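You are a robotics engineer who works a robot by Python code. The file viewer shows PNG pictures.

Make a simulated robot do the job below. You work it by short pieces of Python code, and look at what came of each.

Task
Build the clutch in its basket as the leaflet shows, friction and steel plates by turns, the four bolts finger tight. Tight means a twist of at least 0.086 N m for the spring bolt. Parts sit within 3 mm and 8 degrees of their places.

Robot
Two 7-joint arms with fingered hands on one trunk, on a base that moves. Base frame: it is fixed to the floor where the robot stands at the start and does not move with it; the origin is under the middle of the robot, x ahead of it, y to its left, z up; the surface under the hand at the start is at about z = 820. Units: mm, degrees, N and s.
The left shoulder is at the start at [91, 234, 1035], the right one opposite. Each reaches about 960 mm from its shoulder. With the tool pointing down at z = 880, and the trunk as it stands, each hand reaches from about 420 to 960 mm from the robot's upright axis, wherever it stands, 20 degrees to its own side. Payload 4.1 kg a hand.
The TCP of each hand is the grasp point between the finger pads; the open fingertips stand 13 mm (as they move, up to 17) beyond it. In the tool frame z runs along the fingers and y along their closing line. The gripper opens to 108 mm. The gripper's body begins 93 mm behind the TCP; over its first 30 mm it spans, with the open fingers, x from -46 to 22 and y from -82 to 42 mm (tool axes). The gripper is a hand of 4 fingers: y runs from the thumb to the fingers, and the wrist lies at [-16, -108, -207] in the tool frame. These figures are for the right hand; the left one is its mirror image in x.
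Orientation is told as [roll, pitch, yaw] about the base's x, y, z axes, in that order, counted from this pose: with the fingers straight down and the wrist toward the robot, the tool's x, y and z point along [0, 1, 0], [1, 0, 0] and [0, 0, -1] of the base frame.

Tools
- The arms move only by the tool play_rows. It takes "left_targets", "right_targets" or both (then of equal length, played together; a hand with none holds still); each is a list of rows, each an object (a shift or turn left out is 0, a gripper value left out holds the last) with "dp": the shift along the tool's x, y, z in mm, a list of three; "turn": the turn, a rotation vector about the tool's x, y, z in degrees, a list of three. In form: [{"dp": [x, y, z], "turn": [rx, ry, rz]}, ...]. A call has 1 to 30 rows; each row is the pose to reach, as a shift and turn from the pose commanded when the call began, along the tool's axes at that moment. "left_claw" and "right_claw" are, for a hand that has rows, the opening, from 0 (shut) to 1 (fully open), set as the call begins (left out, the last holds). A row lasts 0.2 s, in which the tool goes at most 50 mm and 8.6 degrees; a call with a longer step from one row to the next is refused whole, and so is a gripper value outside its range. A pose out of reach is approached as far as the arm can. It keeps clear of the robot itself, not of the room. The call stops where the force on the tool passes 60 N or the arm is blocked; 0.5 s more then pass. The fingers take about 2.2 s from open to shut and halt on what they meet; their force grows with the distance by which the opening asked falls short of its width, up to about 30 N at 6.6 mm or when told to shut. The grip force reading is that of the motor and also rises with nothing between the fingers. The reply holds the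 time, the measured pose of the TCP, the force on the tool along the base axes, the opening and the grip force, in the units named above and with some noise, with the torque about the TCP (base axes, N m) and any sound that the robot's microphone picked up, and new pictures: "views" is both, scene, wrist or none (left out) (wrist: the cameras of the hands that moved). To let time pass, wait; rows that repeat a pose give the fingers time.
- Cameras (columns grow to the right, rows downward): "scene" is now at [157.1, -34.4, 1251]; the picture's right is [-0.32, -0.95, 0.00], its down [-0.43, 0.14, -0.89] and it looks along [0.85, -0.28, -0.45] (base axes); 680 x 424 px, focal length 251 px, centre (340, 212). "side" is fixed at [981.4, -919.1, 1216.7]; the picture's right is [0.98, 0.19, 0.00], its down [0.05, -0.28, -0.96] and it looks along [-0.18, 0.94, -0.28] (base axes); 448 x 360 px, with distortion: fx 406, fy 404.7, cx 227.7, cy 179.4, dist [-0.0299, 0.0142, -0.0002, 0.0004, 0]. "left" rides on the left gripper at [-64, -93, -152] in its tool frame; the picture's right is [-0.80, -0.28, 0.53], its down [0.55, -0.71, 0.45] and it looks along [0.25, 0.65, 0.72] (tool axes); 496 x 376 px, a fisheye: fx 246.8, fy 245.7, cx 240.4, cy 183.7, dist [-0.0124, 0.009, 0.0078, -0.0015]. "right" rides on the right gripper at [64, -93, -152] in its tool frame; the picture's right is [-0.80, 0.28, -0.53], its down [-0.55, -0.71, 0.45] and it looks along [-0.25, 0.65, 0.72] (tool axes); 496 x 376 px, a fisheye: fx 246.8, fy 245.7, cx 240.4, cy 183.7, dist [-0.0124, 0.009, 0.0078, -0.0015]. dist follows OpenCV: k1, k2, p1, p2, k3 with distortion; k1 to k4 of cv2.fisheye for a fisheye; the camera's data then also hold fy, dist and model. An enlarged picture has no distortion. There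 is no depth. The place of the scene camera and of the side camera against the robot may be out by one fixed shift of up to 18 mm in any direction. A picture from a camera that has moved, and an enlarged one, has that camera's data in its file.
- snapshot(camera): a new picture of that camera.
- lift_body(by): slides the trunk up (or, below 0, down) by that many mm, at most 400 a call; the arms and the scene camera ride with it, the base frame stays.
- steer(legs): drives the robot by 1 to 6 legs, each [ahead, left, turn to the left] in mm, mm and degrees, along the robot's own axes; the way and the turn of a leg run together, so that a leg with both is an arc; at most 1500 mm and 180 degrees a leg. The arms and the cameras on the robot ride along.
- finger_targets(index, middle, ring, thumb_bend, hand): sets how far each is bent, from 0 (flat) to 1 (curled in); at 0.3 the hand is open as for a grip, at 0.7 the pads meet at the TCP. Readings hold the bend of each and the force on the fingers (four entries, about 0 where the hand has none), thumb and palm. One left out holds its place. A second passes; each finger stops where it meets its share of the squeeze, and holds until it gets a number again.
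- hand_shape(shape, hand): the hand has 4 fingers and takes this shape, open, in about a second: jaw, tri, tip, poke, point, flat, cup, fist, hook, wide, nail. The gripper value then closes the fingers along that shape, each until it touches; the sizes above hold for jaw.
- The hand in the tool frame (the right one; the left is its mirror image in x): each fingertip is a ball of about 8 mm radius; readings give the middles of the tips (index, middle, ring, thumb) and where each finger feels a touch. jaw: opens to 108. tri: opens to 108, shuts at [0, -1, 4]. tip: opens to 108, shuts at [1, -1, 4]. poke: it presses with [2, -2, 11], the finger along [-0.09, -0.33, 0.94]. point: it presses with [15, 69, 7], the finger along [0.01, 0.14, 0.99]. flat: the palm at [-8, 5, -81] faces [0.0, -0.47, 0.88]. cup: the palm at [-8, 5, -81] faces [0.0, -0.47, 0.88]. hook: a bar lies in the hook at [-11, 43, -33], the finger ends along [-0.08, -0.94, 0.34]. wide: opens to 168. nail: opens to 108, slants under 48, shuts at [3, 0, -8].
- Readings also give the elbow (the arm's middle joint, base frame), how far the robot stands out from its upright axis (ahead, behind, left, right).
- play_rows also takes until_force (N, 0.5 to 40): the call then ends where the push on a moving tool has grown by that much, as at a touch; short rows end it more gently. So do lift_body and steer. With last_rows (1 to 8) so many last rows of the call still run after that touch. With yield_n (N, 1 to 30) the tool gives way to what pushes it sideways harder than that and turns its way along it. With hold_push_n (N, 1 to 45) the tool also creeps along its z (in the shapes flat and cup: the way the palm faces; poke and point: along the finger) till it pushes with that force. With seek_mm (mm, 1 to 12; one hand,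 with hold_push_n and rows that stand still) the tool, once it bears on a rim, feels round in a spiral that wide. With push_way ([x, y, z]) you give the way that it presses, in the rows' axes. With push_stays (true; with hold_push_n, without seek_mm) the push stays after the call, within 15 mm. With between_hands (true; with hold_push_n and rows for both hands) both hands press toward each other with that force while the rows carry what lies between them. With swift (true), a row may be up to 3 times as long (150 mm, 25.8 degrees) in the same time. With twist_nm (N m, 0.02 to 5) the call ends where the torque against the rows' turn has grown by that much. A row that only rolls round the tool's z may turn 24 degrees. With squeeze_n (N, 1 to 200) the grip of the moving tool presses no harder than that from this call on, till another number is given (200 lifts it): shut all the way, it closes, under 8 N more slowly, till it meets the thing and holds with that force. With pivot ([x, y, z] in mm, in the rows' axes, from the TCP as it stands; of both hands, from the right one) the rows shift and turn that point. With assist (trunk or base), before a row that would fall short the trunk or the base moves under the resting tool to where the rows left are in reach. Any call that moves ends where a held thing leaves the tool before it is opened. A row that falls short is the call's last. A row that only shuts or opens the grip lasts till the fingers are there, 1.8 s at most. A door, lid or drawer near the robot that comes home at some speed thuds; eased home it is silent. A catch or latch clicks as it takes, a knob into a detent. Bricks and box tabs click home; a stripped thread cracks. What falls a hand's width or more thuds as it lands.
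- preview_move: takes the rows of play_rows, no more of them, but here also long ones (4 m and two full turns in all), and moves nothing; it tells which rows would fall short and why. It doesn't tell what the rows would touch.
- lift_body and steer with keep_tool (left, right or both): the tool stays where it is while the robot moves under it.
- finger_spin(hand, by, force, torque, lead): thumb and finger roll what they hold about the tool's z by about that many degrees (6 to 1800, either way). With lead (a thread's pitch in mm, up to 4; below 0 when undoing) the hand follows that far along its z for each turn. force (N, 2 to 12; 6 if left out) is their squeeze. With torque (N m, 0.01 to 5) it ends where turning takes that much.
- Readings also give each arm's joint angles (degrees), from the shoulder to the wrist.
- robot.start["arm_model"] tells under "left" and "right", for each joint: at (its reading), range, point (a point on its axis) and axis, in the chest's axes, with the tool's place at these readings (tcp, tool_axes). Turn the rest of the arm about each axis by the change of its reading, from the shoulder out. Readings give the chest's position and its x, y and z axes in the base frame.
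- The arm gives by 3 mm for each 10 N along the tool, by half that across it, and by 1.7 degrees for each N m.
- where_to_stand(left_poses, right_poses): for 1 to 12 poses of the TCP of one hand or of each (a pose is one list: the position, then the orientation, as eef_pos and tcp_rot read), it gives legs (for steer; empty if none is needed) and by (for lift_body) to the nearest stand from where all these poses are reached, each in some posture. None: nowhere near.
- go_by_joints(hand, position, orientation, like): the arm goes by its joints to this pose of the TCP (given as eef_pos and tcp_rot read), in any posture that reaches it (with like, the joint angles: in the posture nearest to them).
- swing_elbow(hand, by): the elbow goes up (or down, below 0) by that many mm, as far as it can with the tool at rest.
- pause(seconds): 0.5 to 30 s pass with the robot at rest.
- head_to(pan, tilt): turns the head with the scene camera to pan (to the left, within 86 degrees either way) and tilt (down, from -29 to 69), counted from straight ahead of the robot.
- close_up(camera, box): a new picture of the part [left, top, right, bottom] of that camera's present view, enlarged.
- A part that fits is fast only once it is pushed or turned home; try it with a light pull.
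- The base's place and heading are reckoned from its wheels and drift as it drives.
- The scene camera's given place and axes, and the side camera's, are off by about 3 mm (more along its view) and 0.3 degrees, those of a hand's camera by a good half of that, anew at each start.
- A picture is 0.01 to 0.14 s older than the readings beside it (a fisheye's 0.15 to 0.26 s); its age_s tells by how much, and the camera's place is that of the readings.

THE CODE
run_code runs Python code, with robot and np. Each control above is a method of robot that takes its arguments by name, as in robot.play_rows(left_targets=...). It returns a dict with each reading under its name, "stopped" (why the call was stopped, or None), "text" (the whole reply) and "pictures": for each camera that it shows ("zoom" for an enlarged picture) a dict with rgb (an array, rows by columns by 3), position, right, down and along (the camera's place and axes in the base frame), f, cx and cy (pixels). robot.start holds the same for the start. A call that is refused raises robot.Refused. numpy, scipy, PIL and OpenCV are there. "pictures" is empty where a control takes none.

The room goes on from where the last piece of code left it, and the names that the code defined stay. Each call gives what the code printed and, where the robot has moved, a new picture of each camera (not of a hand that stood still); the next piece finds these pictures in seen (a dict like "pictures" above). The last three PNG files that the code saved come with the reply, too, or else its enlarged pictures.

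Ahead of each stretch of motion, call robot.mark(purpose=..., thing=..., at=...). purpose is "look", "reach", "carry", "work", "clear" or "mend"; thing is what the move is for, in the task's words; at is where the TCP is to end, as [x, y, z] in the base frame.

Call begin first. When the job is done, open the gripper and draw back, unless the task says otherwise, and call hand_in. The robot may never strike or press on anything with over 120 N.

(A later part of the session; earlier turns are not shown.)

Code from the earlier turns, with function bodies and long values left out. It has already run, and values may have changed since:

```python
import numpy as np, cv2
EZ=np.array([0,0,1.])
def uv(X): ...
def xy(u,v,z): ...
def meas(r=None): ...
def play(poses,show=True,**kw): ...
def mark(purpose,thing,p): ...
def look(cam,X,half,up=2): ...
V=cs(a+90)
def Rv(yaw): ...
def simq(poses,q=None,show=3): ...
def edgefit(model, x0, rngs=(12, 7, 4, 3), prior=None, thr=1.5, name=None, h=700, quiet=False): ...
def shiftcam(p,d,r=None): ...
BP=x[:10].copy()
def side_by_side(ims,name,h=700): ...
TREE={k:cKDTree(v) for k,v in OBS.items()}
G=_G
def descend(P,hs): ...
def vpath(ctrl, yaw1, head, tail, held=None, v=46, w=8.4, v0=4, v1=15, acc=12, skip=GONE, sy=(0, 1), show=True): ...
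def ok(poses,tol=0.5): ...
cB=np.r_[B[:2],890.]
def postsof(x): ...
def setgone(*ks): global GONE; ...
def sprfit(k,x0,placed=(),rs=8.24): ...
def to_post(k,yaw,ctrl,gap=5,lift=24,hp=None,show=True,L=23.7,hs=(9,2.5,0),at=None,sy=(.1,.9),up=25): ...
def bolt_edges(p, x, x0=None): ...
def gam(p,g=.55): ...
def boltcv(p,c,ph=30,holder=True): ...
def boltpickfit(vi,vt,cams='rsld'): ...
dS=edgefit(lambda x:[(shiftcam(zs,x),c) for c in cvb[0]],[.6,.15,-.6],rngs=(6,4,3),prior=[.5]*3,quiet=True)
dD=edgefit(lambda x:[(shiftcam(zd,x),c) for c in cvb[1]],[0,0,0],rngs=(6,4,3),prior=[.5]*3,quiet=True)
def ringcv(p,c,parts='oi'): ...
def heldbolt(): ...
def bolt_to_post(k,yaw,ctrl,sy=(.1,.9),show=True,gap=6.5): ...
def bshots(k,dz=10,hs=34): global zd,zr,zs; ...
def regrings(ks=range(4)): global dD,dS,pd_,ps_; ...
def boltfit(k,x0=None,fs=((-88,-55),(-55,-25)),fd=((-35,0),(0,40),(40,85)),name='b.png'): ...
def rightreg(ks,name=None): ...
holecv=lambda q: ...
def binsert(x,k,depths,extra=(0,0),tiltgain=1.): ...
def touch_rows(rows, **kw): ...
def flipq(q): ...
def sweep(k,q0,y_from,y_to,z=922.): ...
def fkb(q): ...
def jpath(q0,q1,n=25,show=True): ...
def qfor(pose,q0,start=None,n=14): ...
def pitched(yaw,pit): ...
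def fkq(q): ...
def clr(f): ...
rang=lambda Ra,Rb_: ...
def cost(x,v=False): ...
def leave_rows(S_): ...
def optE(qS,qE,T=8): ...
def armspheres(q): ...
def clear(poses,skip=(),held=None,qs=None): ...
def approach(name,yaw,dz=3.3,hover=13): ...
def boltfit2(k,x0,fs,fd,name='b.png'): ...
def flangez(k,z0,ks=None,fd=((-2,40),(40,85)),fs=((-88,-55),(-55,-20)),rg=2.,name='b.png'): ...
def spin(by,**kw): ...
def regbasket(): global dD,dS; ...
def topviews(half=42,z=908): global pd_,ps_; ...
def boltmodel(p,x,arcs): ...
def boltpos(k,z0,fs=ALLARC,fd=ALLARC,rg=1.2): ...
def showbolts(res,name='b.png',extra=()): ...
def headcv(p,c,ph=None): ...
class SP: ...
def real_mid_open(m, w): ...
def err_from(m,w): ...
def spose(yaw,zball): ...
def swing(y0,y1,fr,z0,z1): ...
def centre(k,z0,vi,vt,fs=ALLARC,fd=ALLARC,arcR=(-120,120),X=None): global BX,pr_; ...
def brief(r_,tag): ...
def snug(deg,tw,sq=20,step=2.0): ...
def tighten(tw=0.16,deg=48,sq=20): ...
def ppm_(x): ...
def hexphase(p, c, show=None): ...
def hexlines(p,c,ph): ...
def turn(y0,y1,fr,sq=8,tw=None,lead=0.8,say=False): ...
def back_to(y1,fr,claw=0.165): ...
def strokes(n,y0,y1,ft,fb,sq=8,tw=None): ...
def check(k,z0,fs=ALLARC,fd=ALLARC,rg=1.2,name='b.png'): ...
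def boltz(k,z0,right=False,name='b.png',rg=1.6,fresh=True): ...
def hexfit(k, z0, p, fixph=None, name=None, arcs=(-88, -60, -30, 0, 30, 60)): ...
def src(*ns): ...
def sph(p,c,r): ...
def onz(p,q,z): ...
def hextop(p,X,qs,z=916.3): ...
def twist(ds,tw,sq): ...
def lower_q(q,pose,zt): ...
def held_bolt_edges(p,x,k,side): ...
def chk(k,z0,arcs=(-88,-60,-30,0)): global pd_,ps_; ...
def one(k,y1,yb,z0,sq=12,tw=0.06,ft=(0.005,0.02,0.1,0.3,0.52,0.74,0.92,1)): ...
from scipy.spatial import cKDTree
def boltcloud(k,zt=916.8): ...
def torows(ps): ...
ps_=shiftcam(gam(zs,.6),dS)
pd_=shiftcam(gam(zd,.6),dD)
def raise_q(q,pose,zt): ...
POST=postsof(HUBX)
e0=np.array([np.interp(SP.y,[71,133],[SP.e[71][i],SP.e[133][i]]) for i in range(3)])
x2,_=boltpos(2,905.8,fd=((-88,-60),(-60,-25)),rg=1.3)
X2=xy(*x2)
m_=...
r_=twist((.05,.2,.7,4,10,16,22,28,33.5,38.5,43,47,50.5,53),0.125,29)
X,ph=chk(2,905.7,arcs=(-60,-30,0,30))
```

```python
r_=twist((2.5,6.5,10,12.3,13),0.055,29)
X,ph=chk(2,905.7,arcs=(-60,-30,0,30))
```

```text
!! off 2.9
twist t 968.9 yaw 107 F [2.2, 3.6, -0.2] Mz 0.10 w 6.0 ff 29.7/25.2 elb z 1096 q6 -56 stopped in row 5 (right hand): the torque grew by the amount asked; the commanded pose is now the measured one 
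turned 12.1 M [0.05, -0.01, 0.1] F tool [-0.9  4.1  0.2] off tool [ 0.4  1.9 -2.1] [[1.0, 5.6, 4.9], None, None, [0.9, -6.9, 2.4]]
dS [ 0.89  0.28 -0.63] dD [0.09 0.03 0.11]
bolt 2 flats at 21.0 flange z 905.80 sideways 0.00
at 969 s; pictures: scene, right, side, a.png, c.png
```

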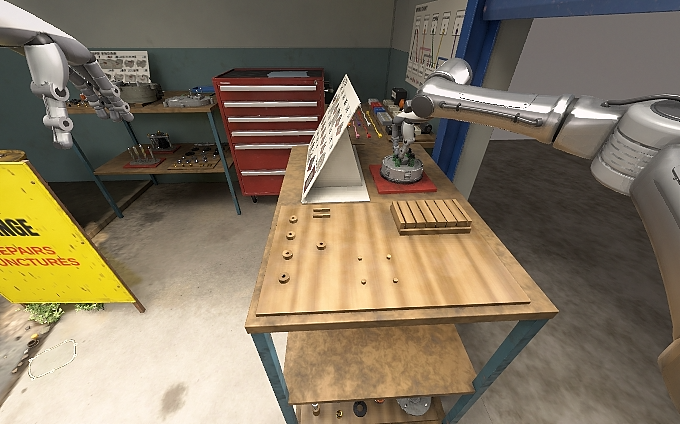

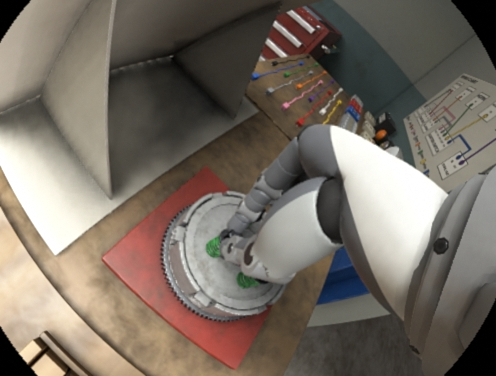

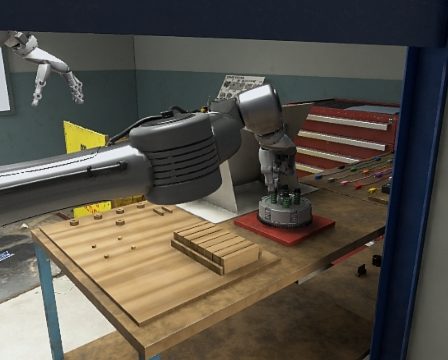

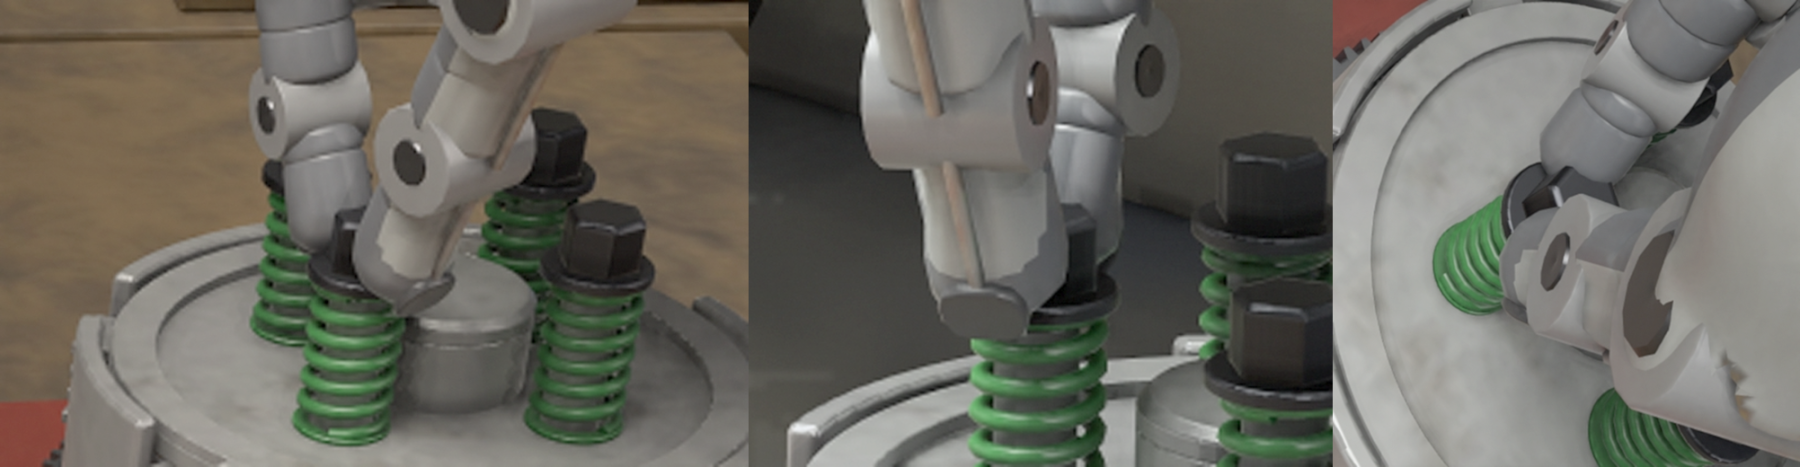

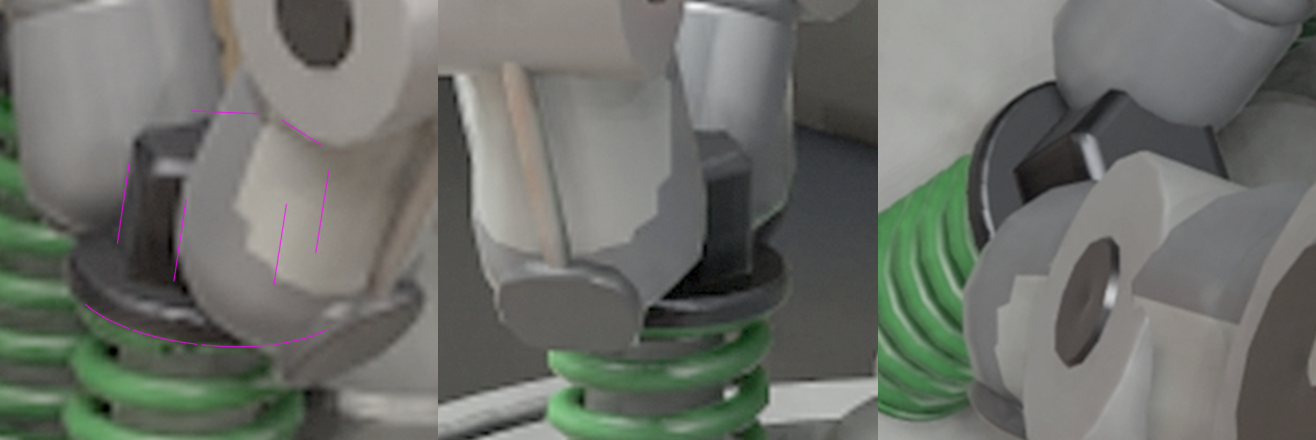

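```python
DONE=[3,1,0,2]; TREE['post2']=cKDTree(boltcloud(2))
mark('clear','spring bolt',G.cmd[0]+EZ*50)
r_=play(ok(descend(G.cmd,(0,.2,1.5,9,24,41,50))),show=False,right_claw=0.22); brief(r_,'rise')
regbasket(); topviews(40,910)
xs={k:boltpos(k,905.8,rg=1.8)[0] for k in range(4)}
c_=np.mean([xs[k][:2] for k in range(4)],0); ph_=np.mean([(np.degrees(np.arctan2(*(xs[k][:2]-c_)[::-1]))-90*k+180)%360-180 for k in range(4)]); print(c_.round(2),round(ph_,2))
POST=postsof([c_[0],c_[1],903.7,ph_])
for k in range(4): hexfit(k,905.8,ps_); hexfit(k,905.8,pd_)
zr=look('right',cB+EZ*10,75,2)
side_by_side([ps_['rgb'],pd_['rgb']],'c.png',560); side_by_side([gam(zr,.8)['rgb']],'b.png',900)
```

```text
rise t 971.6 yaw 107 F [0.0, 0.2, 0.1] Mz -0.01 w 21.0 ff 0.0/0.0 elb z 1118 q6 -61  
dS [ 0.87  0.35 -0.7 ] dD [0.08 0.04 0.13]
bolt 0 [404.76 498.32 905.75] radius 28.42 phase 43.66, over the spring top -0.05
bolt 1 [365.31 499.01 905.89] radius 27.74 phase 42.93, over the spring top 0.09
bolt 2 [364.94 459.15 907.28] radius 27.44 phase 45.44, over the spring top 1.48
bolt 3 [403.63 458.99 905.69] radius 27.67 phase 44.60, over the spring top -0.11
[384.66 478.87] 44.15
bolt 0 flats at 0.0 flange z 905.70 sideways 0.07
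bolt 0 flats at 0.0 flange z 905.40 sideways -0.07
bolt 1 flats at 53.0 flange z 905.50 sideways 0.00
bolt 1 flats at 54.0 flange z 905.70 sideways 0.07
bolt 2 flats at 0.0 flange z 906.10 sideways -0.70
bolt 2 flats at 59.0 flange z 906.00 sideways -0.14
bolt 3 flats at 57.0 flange z 905.70 sideways -0.56
bolt 3 flats at 55.0 flange z 905.70 sideways -0.28
at 972 s; pictures: scene, right, side, c.png, b.png
```

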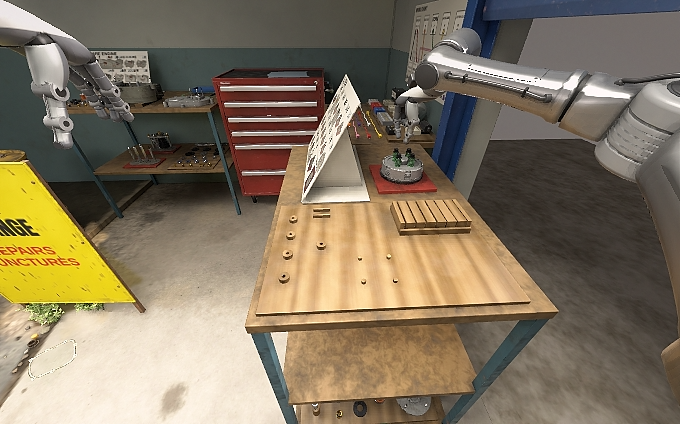

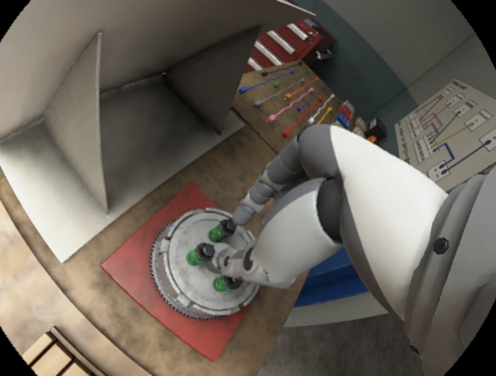

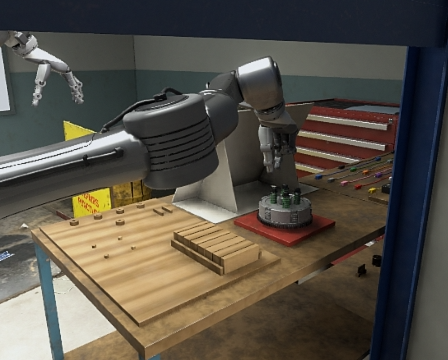

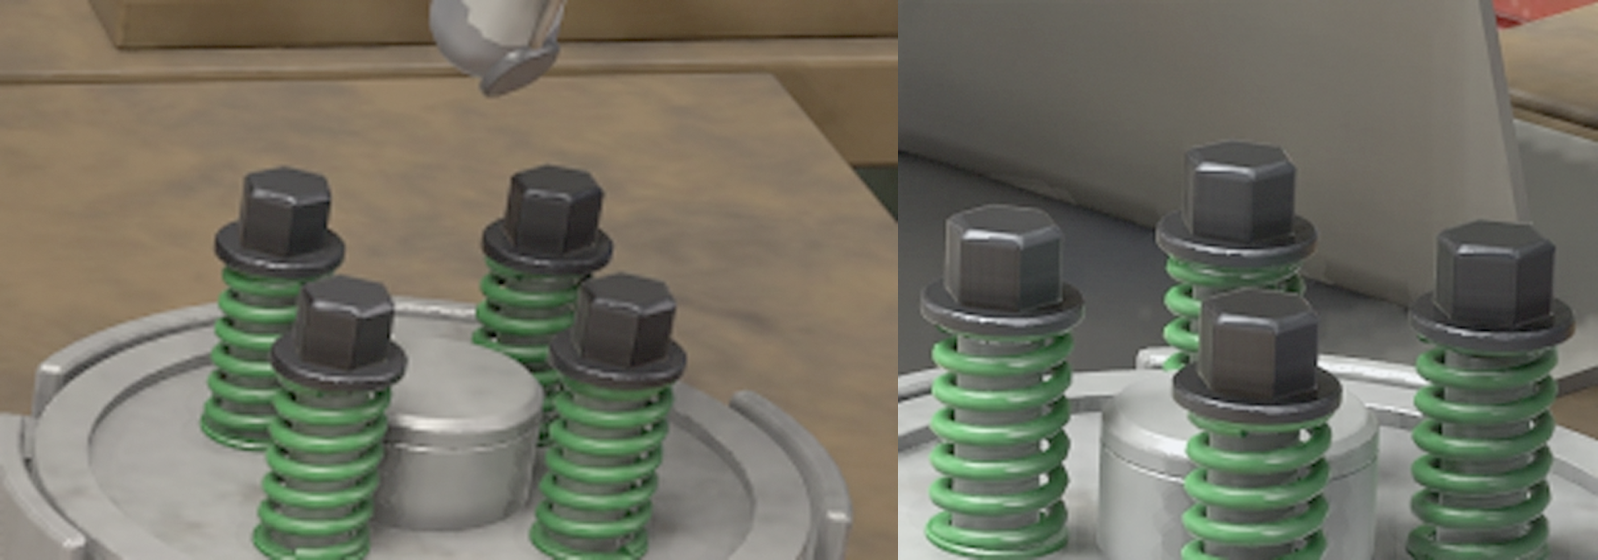

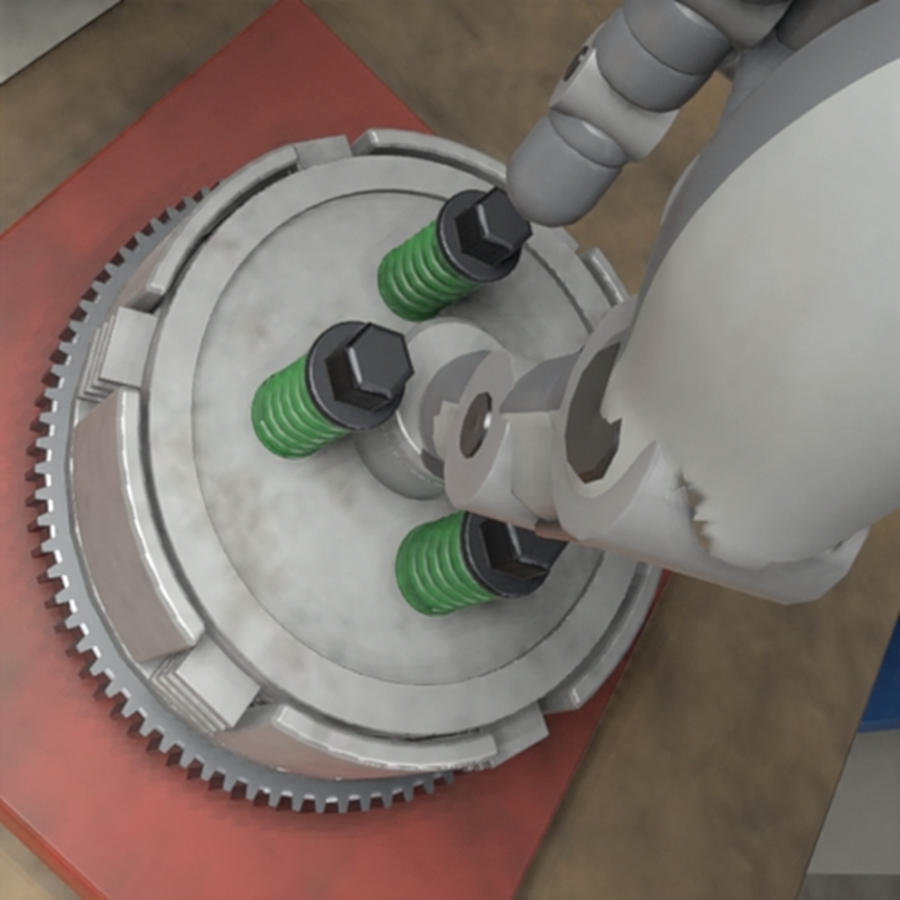

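```python
p1_,p2_=shiftcam(look('scene',cB,72,2),dS),shiftcam(look('side',cB,70,2.5),dD)
xp=edgefit(ppm_,[384,478,874.5,0,0],name='b.png'); print(xp.round(2), 'basket',np.round(BP,2))
side_by_side([gam(p1_,.7)['rgb'],gam(p2_,.7)['rgb']],'c.png',620)
x2,_=boltpos(2,905.8,rg=.8); print(x2)
```

```text
fit [384.54 478.33 874.5    0.07   0.17] med 0.5 n 180
[384.54 478.33 874.5    0.07   0.17] basket [947.13   9.98 881.05  57.67  61.2   31.5   17.97  86.79 833.07   6.47]
bolt 2 [364.32 459.59 906.01] radius 27.57 phase 43.88, over the spring top 0.21
[364.32 459.59 906.01]
at 972 s; pictures: b.png, c.png
```

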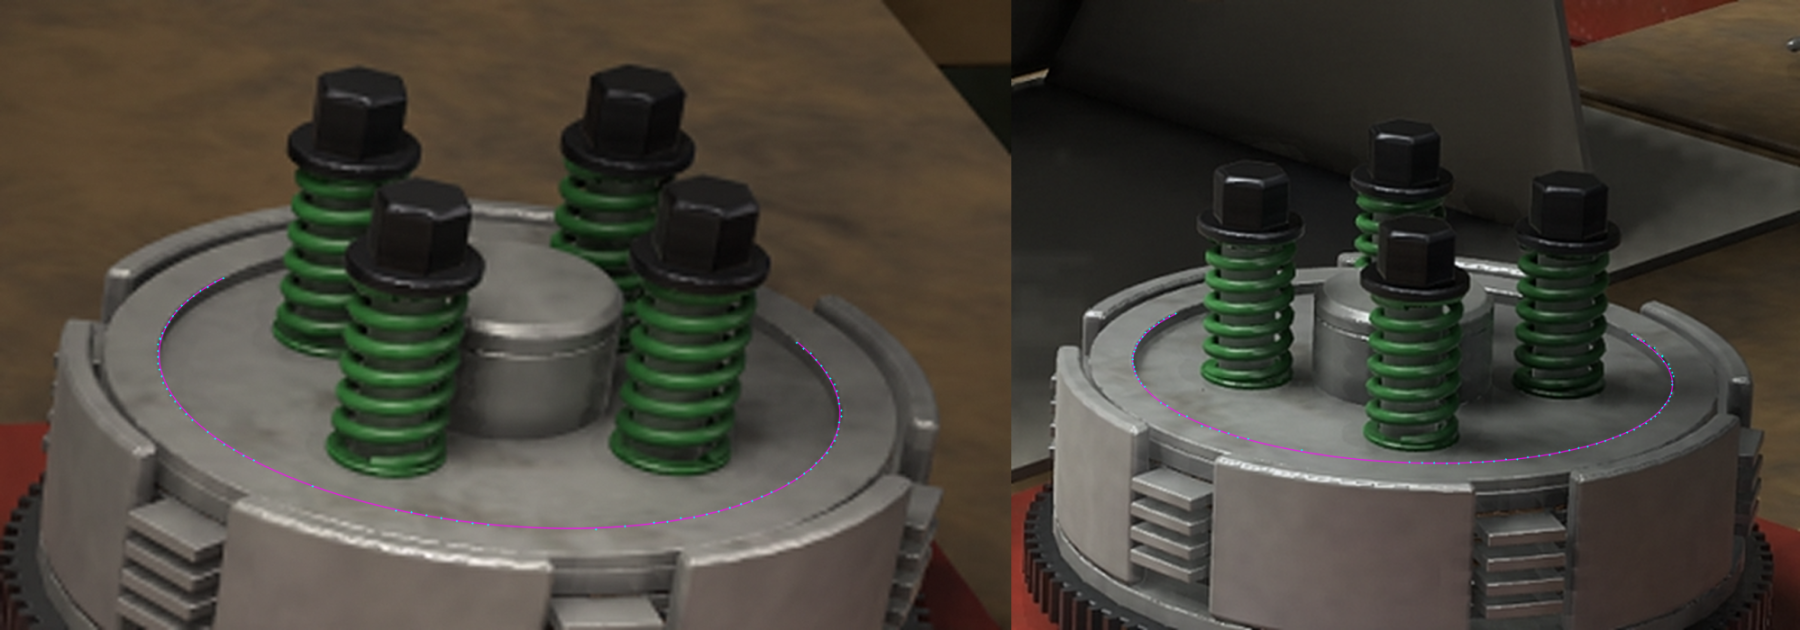

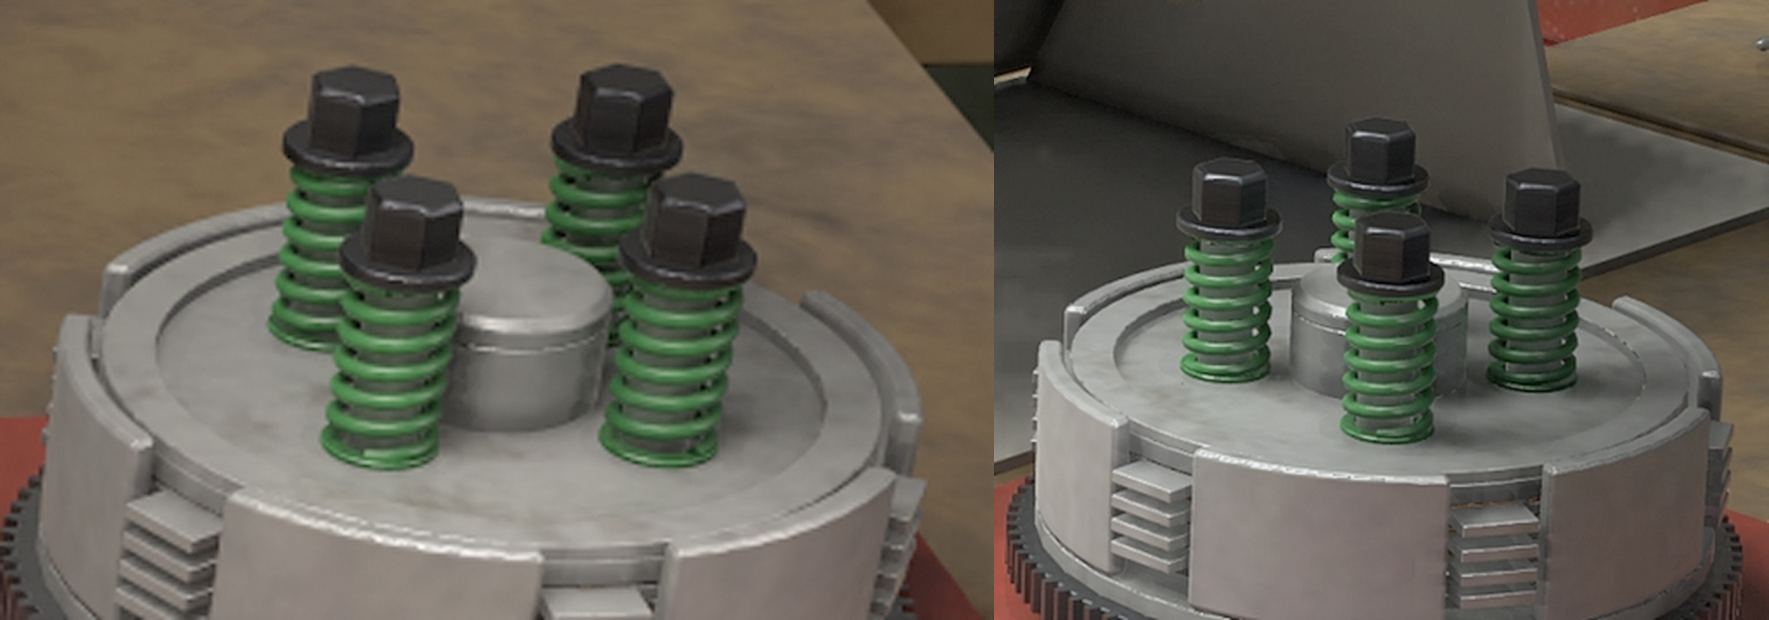

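```python
L=TREE['leaflet'].data; cL=xy(165,480,965)
ims=[]
for cam in ('scene','left'):
    try: ims.append(look(cam,cL,170,2)['rgb'])
    except Exception as e: print(cam,e)
side_by_side(ims,'c.png',800)
q_=G.cmd[0]; end=xy(315,215,985)
poses=vpath([q_+EZ*10-V*30,xy(345,330,985),end],104,[],[(end,Rv(104))],None,v0=8,v1=6,sy=(.1,.9))
o=simq(poses,show=3); Sx=[armspheres(x[0]) for x in o]; print([int((TREE['door'].query(s[:,:3])[0]-s[:,3]).min()) for s in Sx])
print(robot.preview_move(right_targets=torows(poses))['text'][:300], uv(G.r['left_eef_pos']))
```

```text
10 {'ar/door': (9.9, 8.5)} end q [ 96.  81. -74. 131.  79. -71.  67.] max err 0.0 elb z 1155.0
[[363, 448, 969], [361, 426, 973], [356, 395, 977], [348, 354, 980], [339, 313, 983], [330, 275, 984], [323, 245, 985], [318, 225, 985], [315, 215, 985], [315, 215, 985]]
q [ 92  60 -76  78  86 -62  29] elb [ 564.   47. 1119.] wr [ 411.  349. 1176.] e 0.0 sw -94
q [ 93  71 -76 103  81 -65  46] elb [ 618.   -0. 1136.] wr [ 393.  255. 1187.] e 0.0 sw -95
q [ 95  80 -74 126  79 -70  63] elb [ 651.  -43. 1151.] wr [ 365.  144. 1192.] e 0.0 sw -96
q [ 96  81 -74 131  79 -71  67] elb [ 656.  -52. 1155.] wr [ 357.  114. 1192.] e 0.0 sw -96
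[52, 43, 34, 27, 21, 16, 12, 10, 9, 9]
every row is in reach
right fingertips at the last pose, as now bent (base frame): [[741.0, -140.0, 977.0], [740.0, -167.0, 1033.0], [755.0, -178.0, 1041.0], [726.0, -177.0, 978.0]] [-188.33  169.18 1097.7 ]
at 972 s; pictures: scene, side, c.png
```

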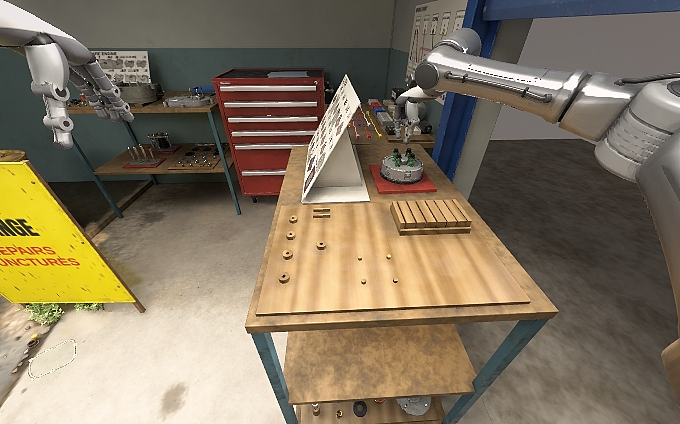

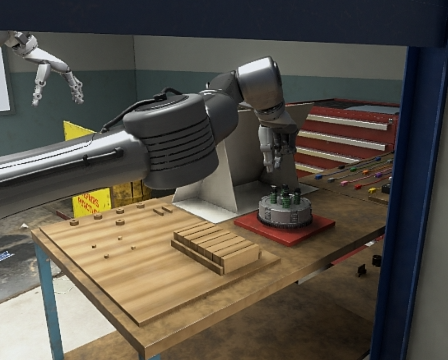

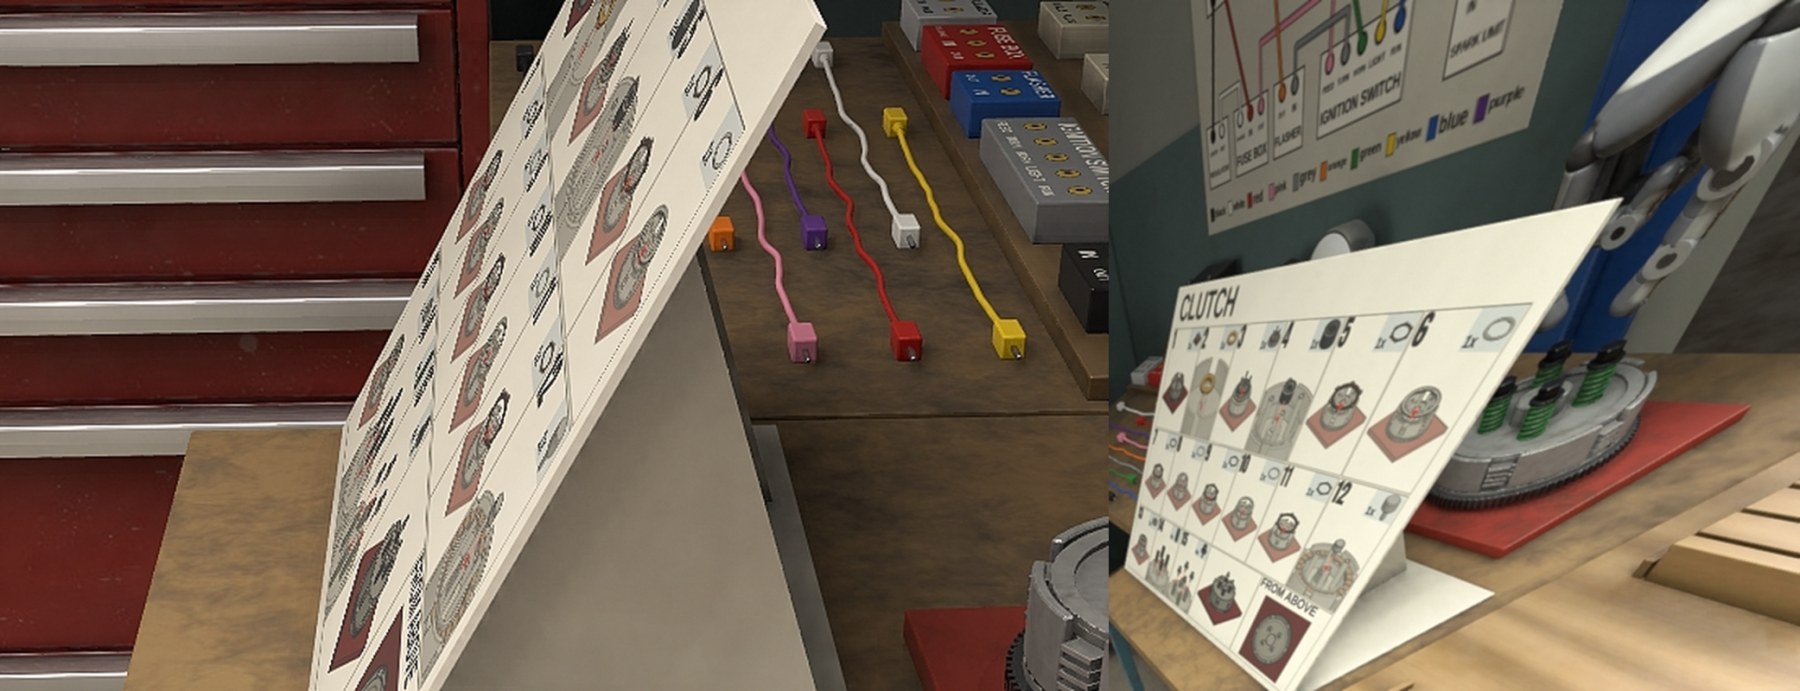

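```python
for end,c1 in ((xy(230,225,945),xy(350,335,958)),(xy(200,215,945),xy(335,320,955))):
    poses=vpath([q_-V*35,c1,end],108,[],[(end,Rv(108))],None,v0=8,v1=6,sy=(.1,.9))
    o=simq(poses,show=0); Sx=[armspheres(x[0]) for x in o]; print('door',[int((TREE['door'].query(s[:,:3])[0]-s[:,3]).min()) for s in Sx])
    tips=[np.array([p+R@np.array(t) for t in ((5,62,4),(-7,-62,2),(5,75,-30),(-7,-70,-30))]) for p,R in poses]
    print({k:int(min(TREE[k].query(t)[0].min() for t in tips)-12) for k in ('leaflet','basket','rack','post0','post1','post2','post3')})
```

```text
10 {'ar/door': (25.4, 8.5)} end q [ 94.  69. -76. 129.  71. -72.  74.] max err 0.0 elb z 1138.0
[[363, 446, 966], [359, 422, 965], [349, 387, 962], [330, 347, 958], [306, 309, 954], [278, 274, 951], [255, 249, 948], [238, 233, 946], [230, 225, 945], [230, 225, 945]]
door [53, 45, 39, 35, 32, 29, 27, 26, 25, 25]
{'leaflet': 53, 'basket': 50, 'rack': 78, 'post0': 61, 'post1': 36, 'post2': 39, 'post3': 65}
11 {'ar/door': (26.0, 8.0)} end q [ 96.  65. -77. 129.  70. -74.  78.] max err 0.0 elb z 1140.0
[[363, 447, 966], [358, 425, 965], [347, 393, 962], [328, 355, 959], [304, 320, 955], [277, 286, 952], [248, 257, 949], [225, 235, 947], [208, 222, 946], [200, 215, 945], [200, 215, 945]]
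door [53, 46, 40, 36, 33, 30, 27, 26, 26, 26, 26]
{'leaflet': 43, 'basket': 50, 'rack': 79, 'post0': 61, 'post1': 37, 'post2': 41, 'post3': 66}
at 972 s; pictures: none, as the robot has not moved
```

```python
end=xy(225,225,932)
poses=vpath([q_-V*35,xy(350,335,955),end],108,[],[],None,v0=8,v1=6,sy=(.1,.9))
mark('clear','clutch',end)
r_=play(ok(poses),show=False,right_claw=1.0); brief(r_,'back')
print([l for l in r_['text'].split('\n') if 'sound' in l or 'heard' in l or 'grip_width' in l or 'contact_force' in l])
regbasket(); p1_,p2_=shiftcam(look('scene',cB,80,2),dS),shiftcam(look('side',cB,80,2.5),dD)
xp=edgefit(ppm_,[384,478,874.5,0,0],quiet=True); print(xp.round(2))
side_by_side([gam(p1_,.7)['rgb'],gam(p2_,.7)['rgb']],'c.png',560)
```

```text
9 {'ar/door': (32.5, 7.5)} end q [ 93.  68. -77. 129.  68. -71.  76.] max err 0.0 elb z 1131.0
[[363, 446, 966], [359, 421, 964], [348, 386, 960], [328, 346, 954], [303, 308, 948], [275, 274, 942], [251, 249, 937], [234, 233, 934], [225, 225, 932]]
back t 974.4 yaw 108 F [0.2, 0.3, 0.4] Mz -0.04 w 105.4 ff 0.0/0.0 elb z 1130 q6 -71  
['left_contact_force: [-0.3, 0.2, -0.5]', 'left_grip_width: 107.5', 'right_contact_force: [0.2, 0.3, 0.4]', 'right_grip_width: 105.4']
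dS [ 0.77  0.19 -0.56] dD [0.08 0.03 0.12]
[384.49 478.5  874.49   0.2    0.23]
at 974 s; pictures: scene, right, side, c.png
```

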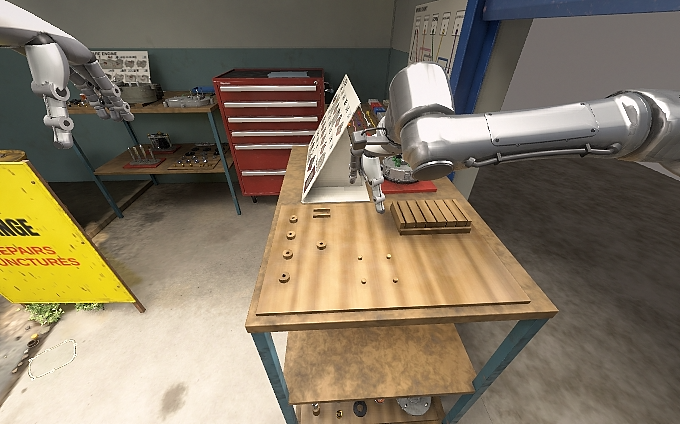

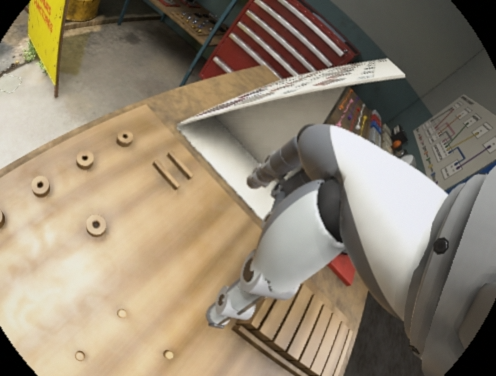

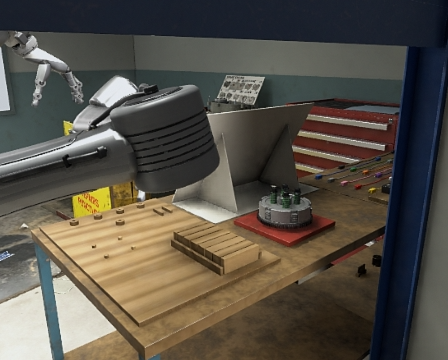

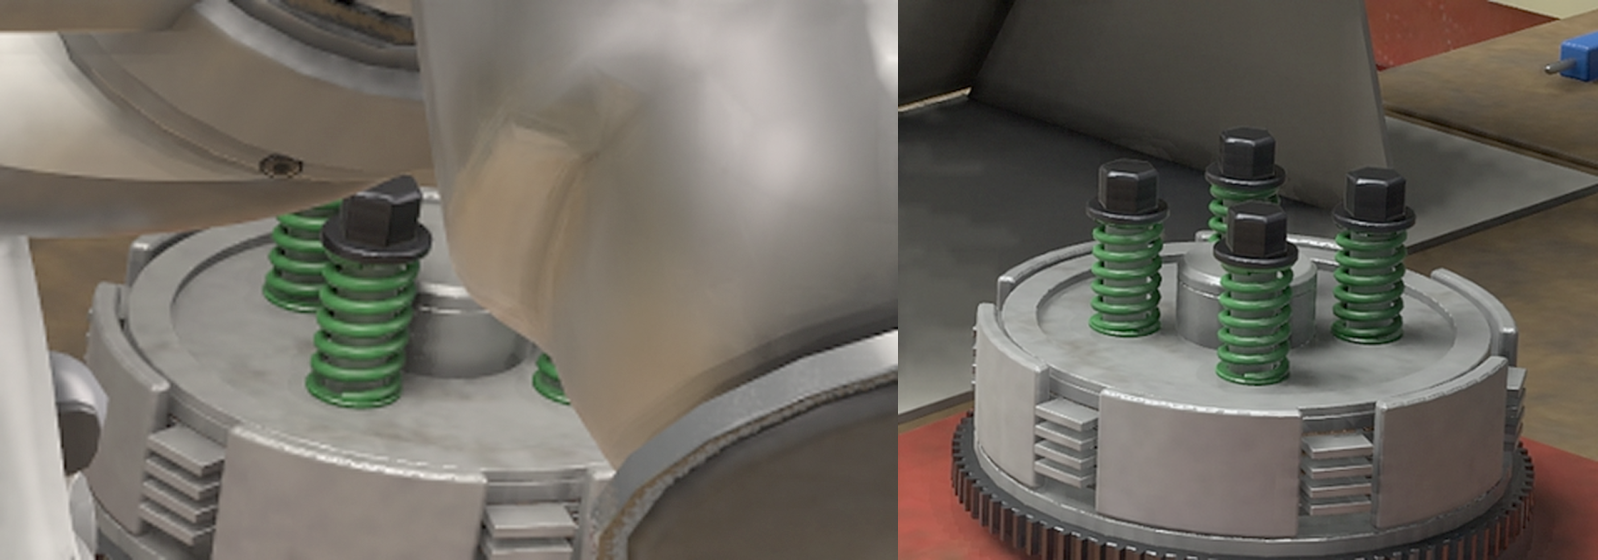

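Request:
hand_in()

```text
Handed in.
```

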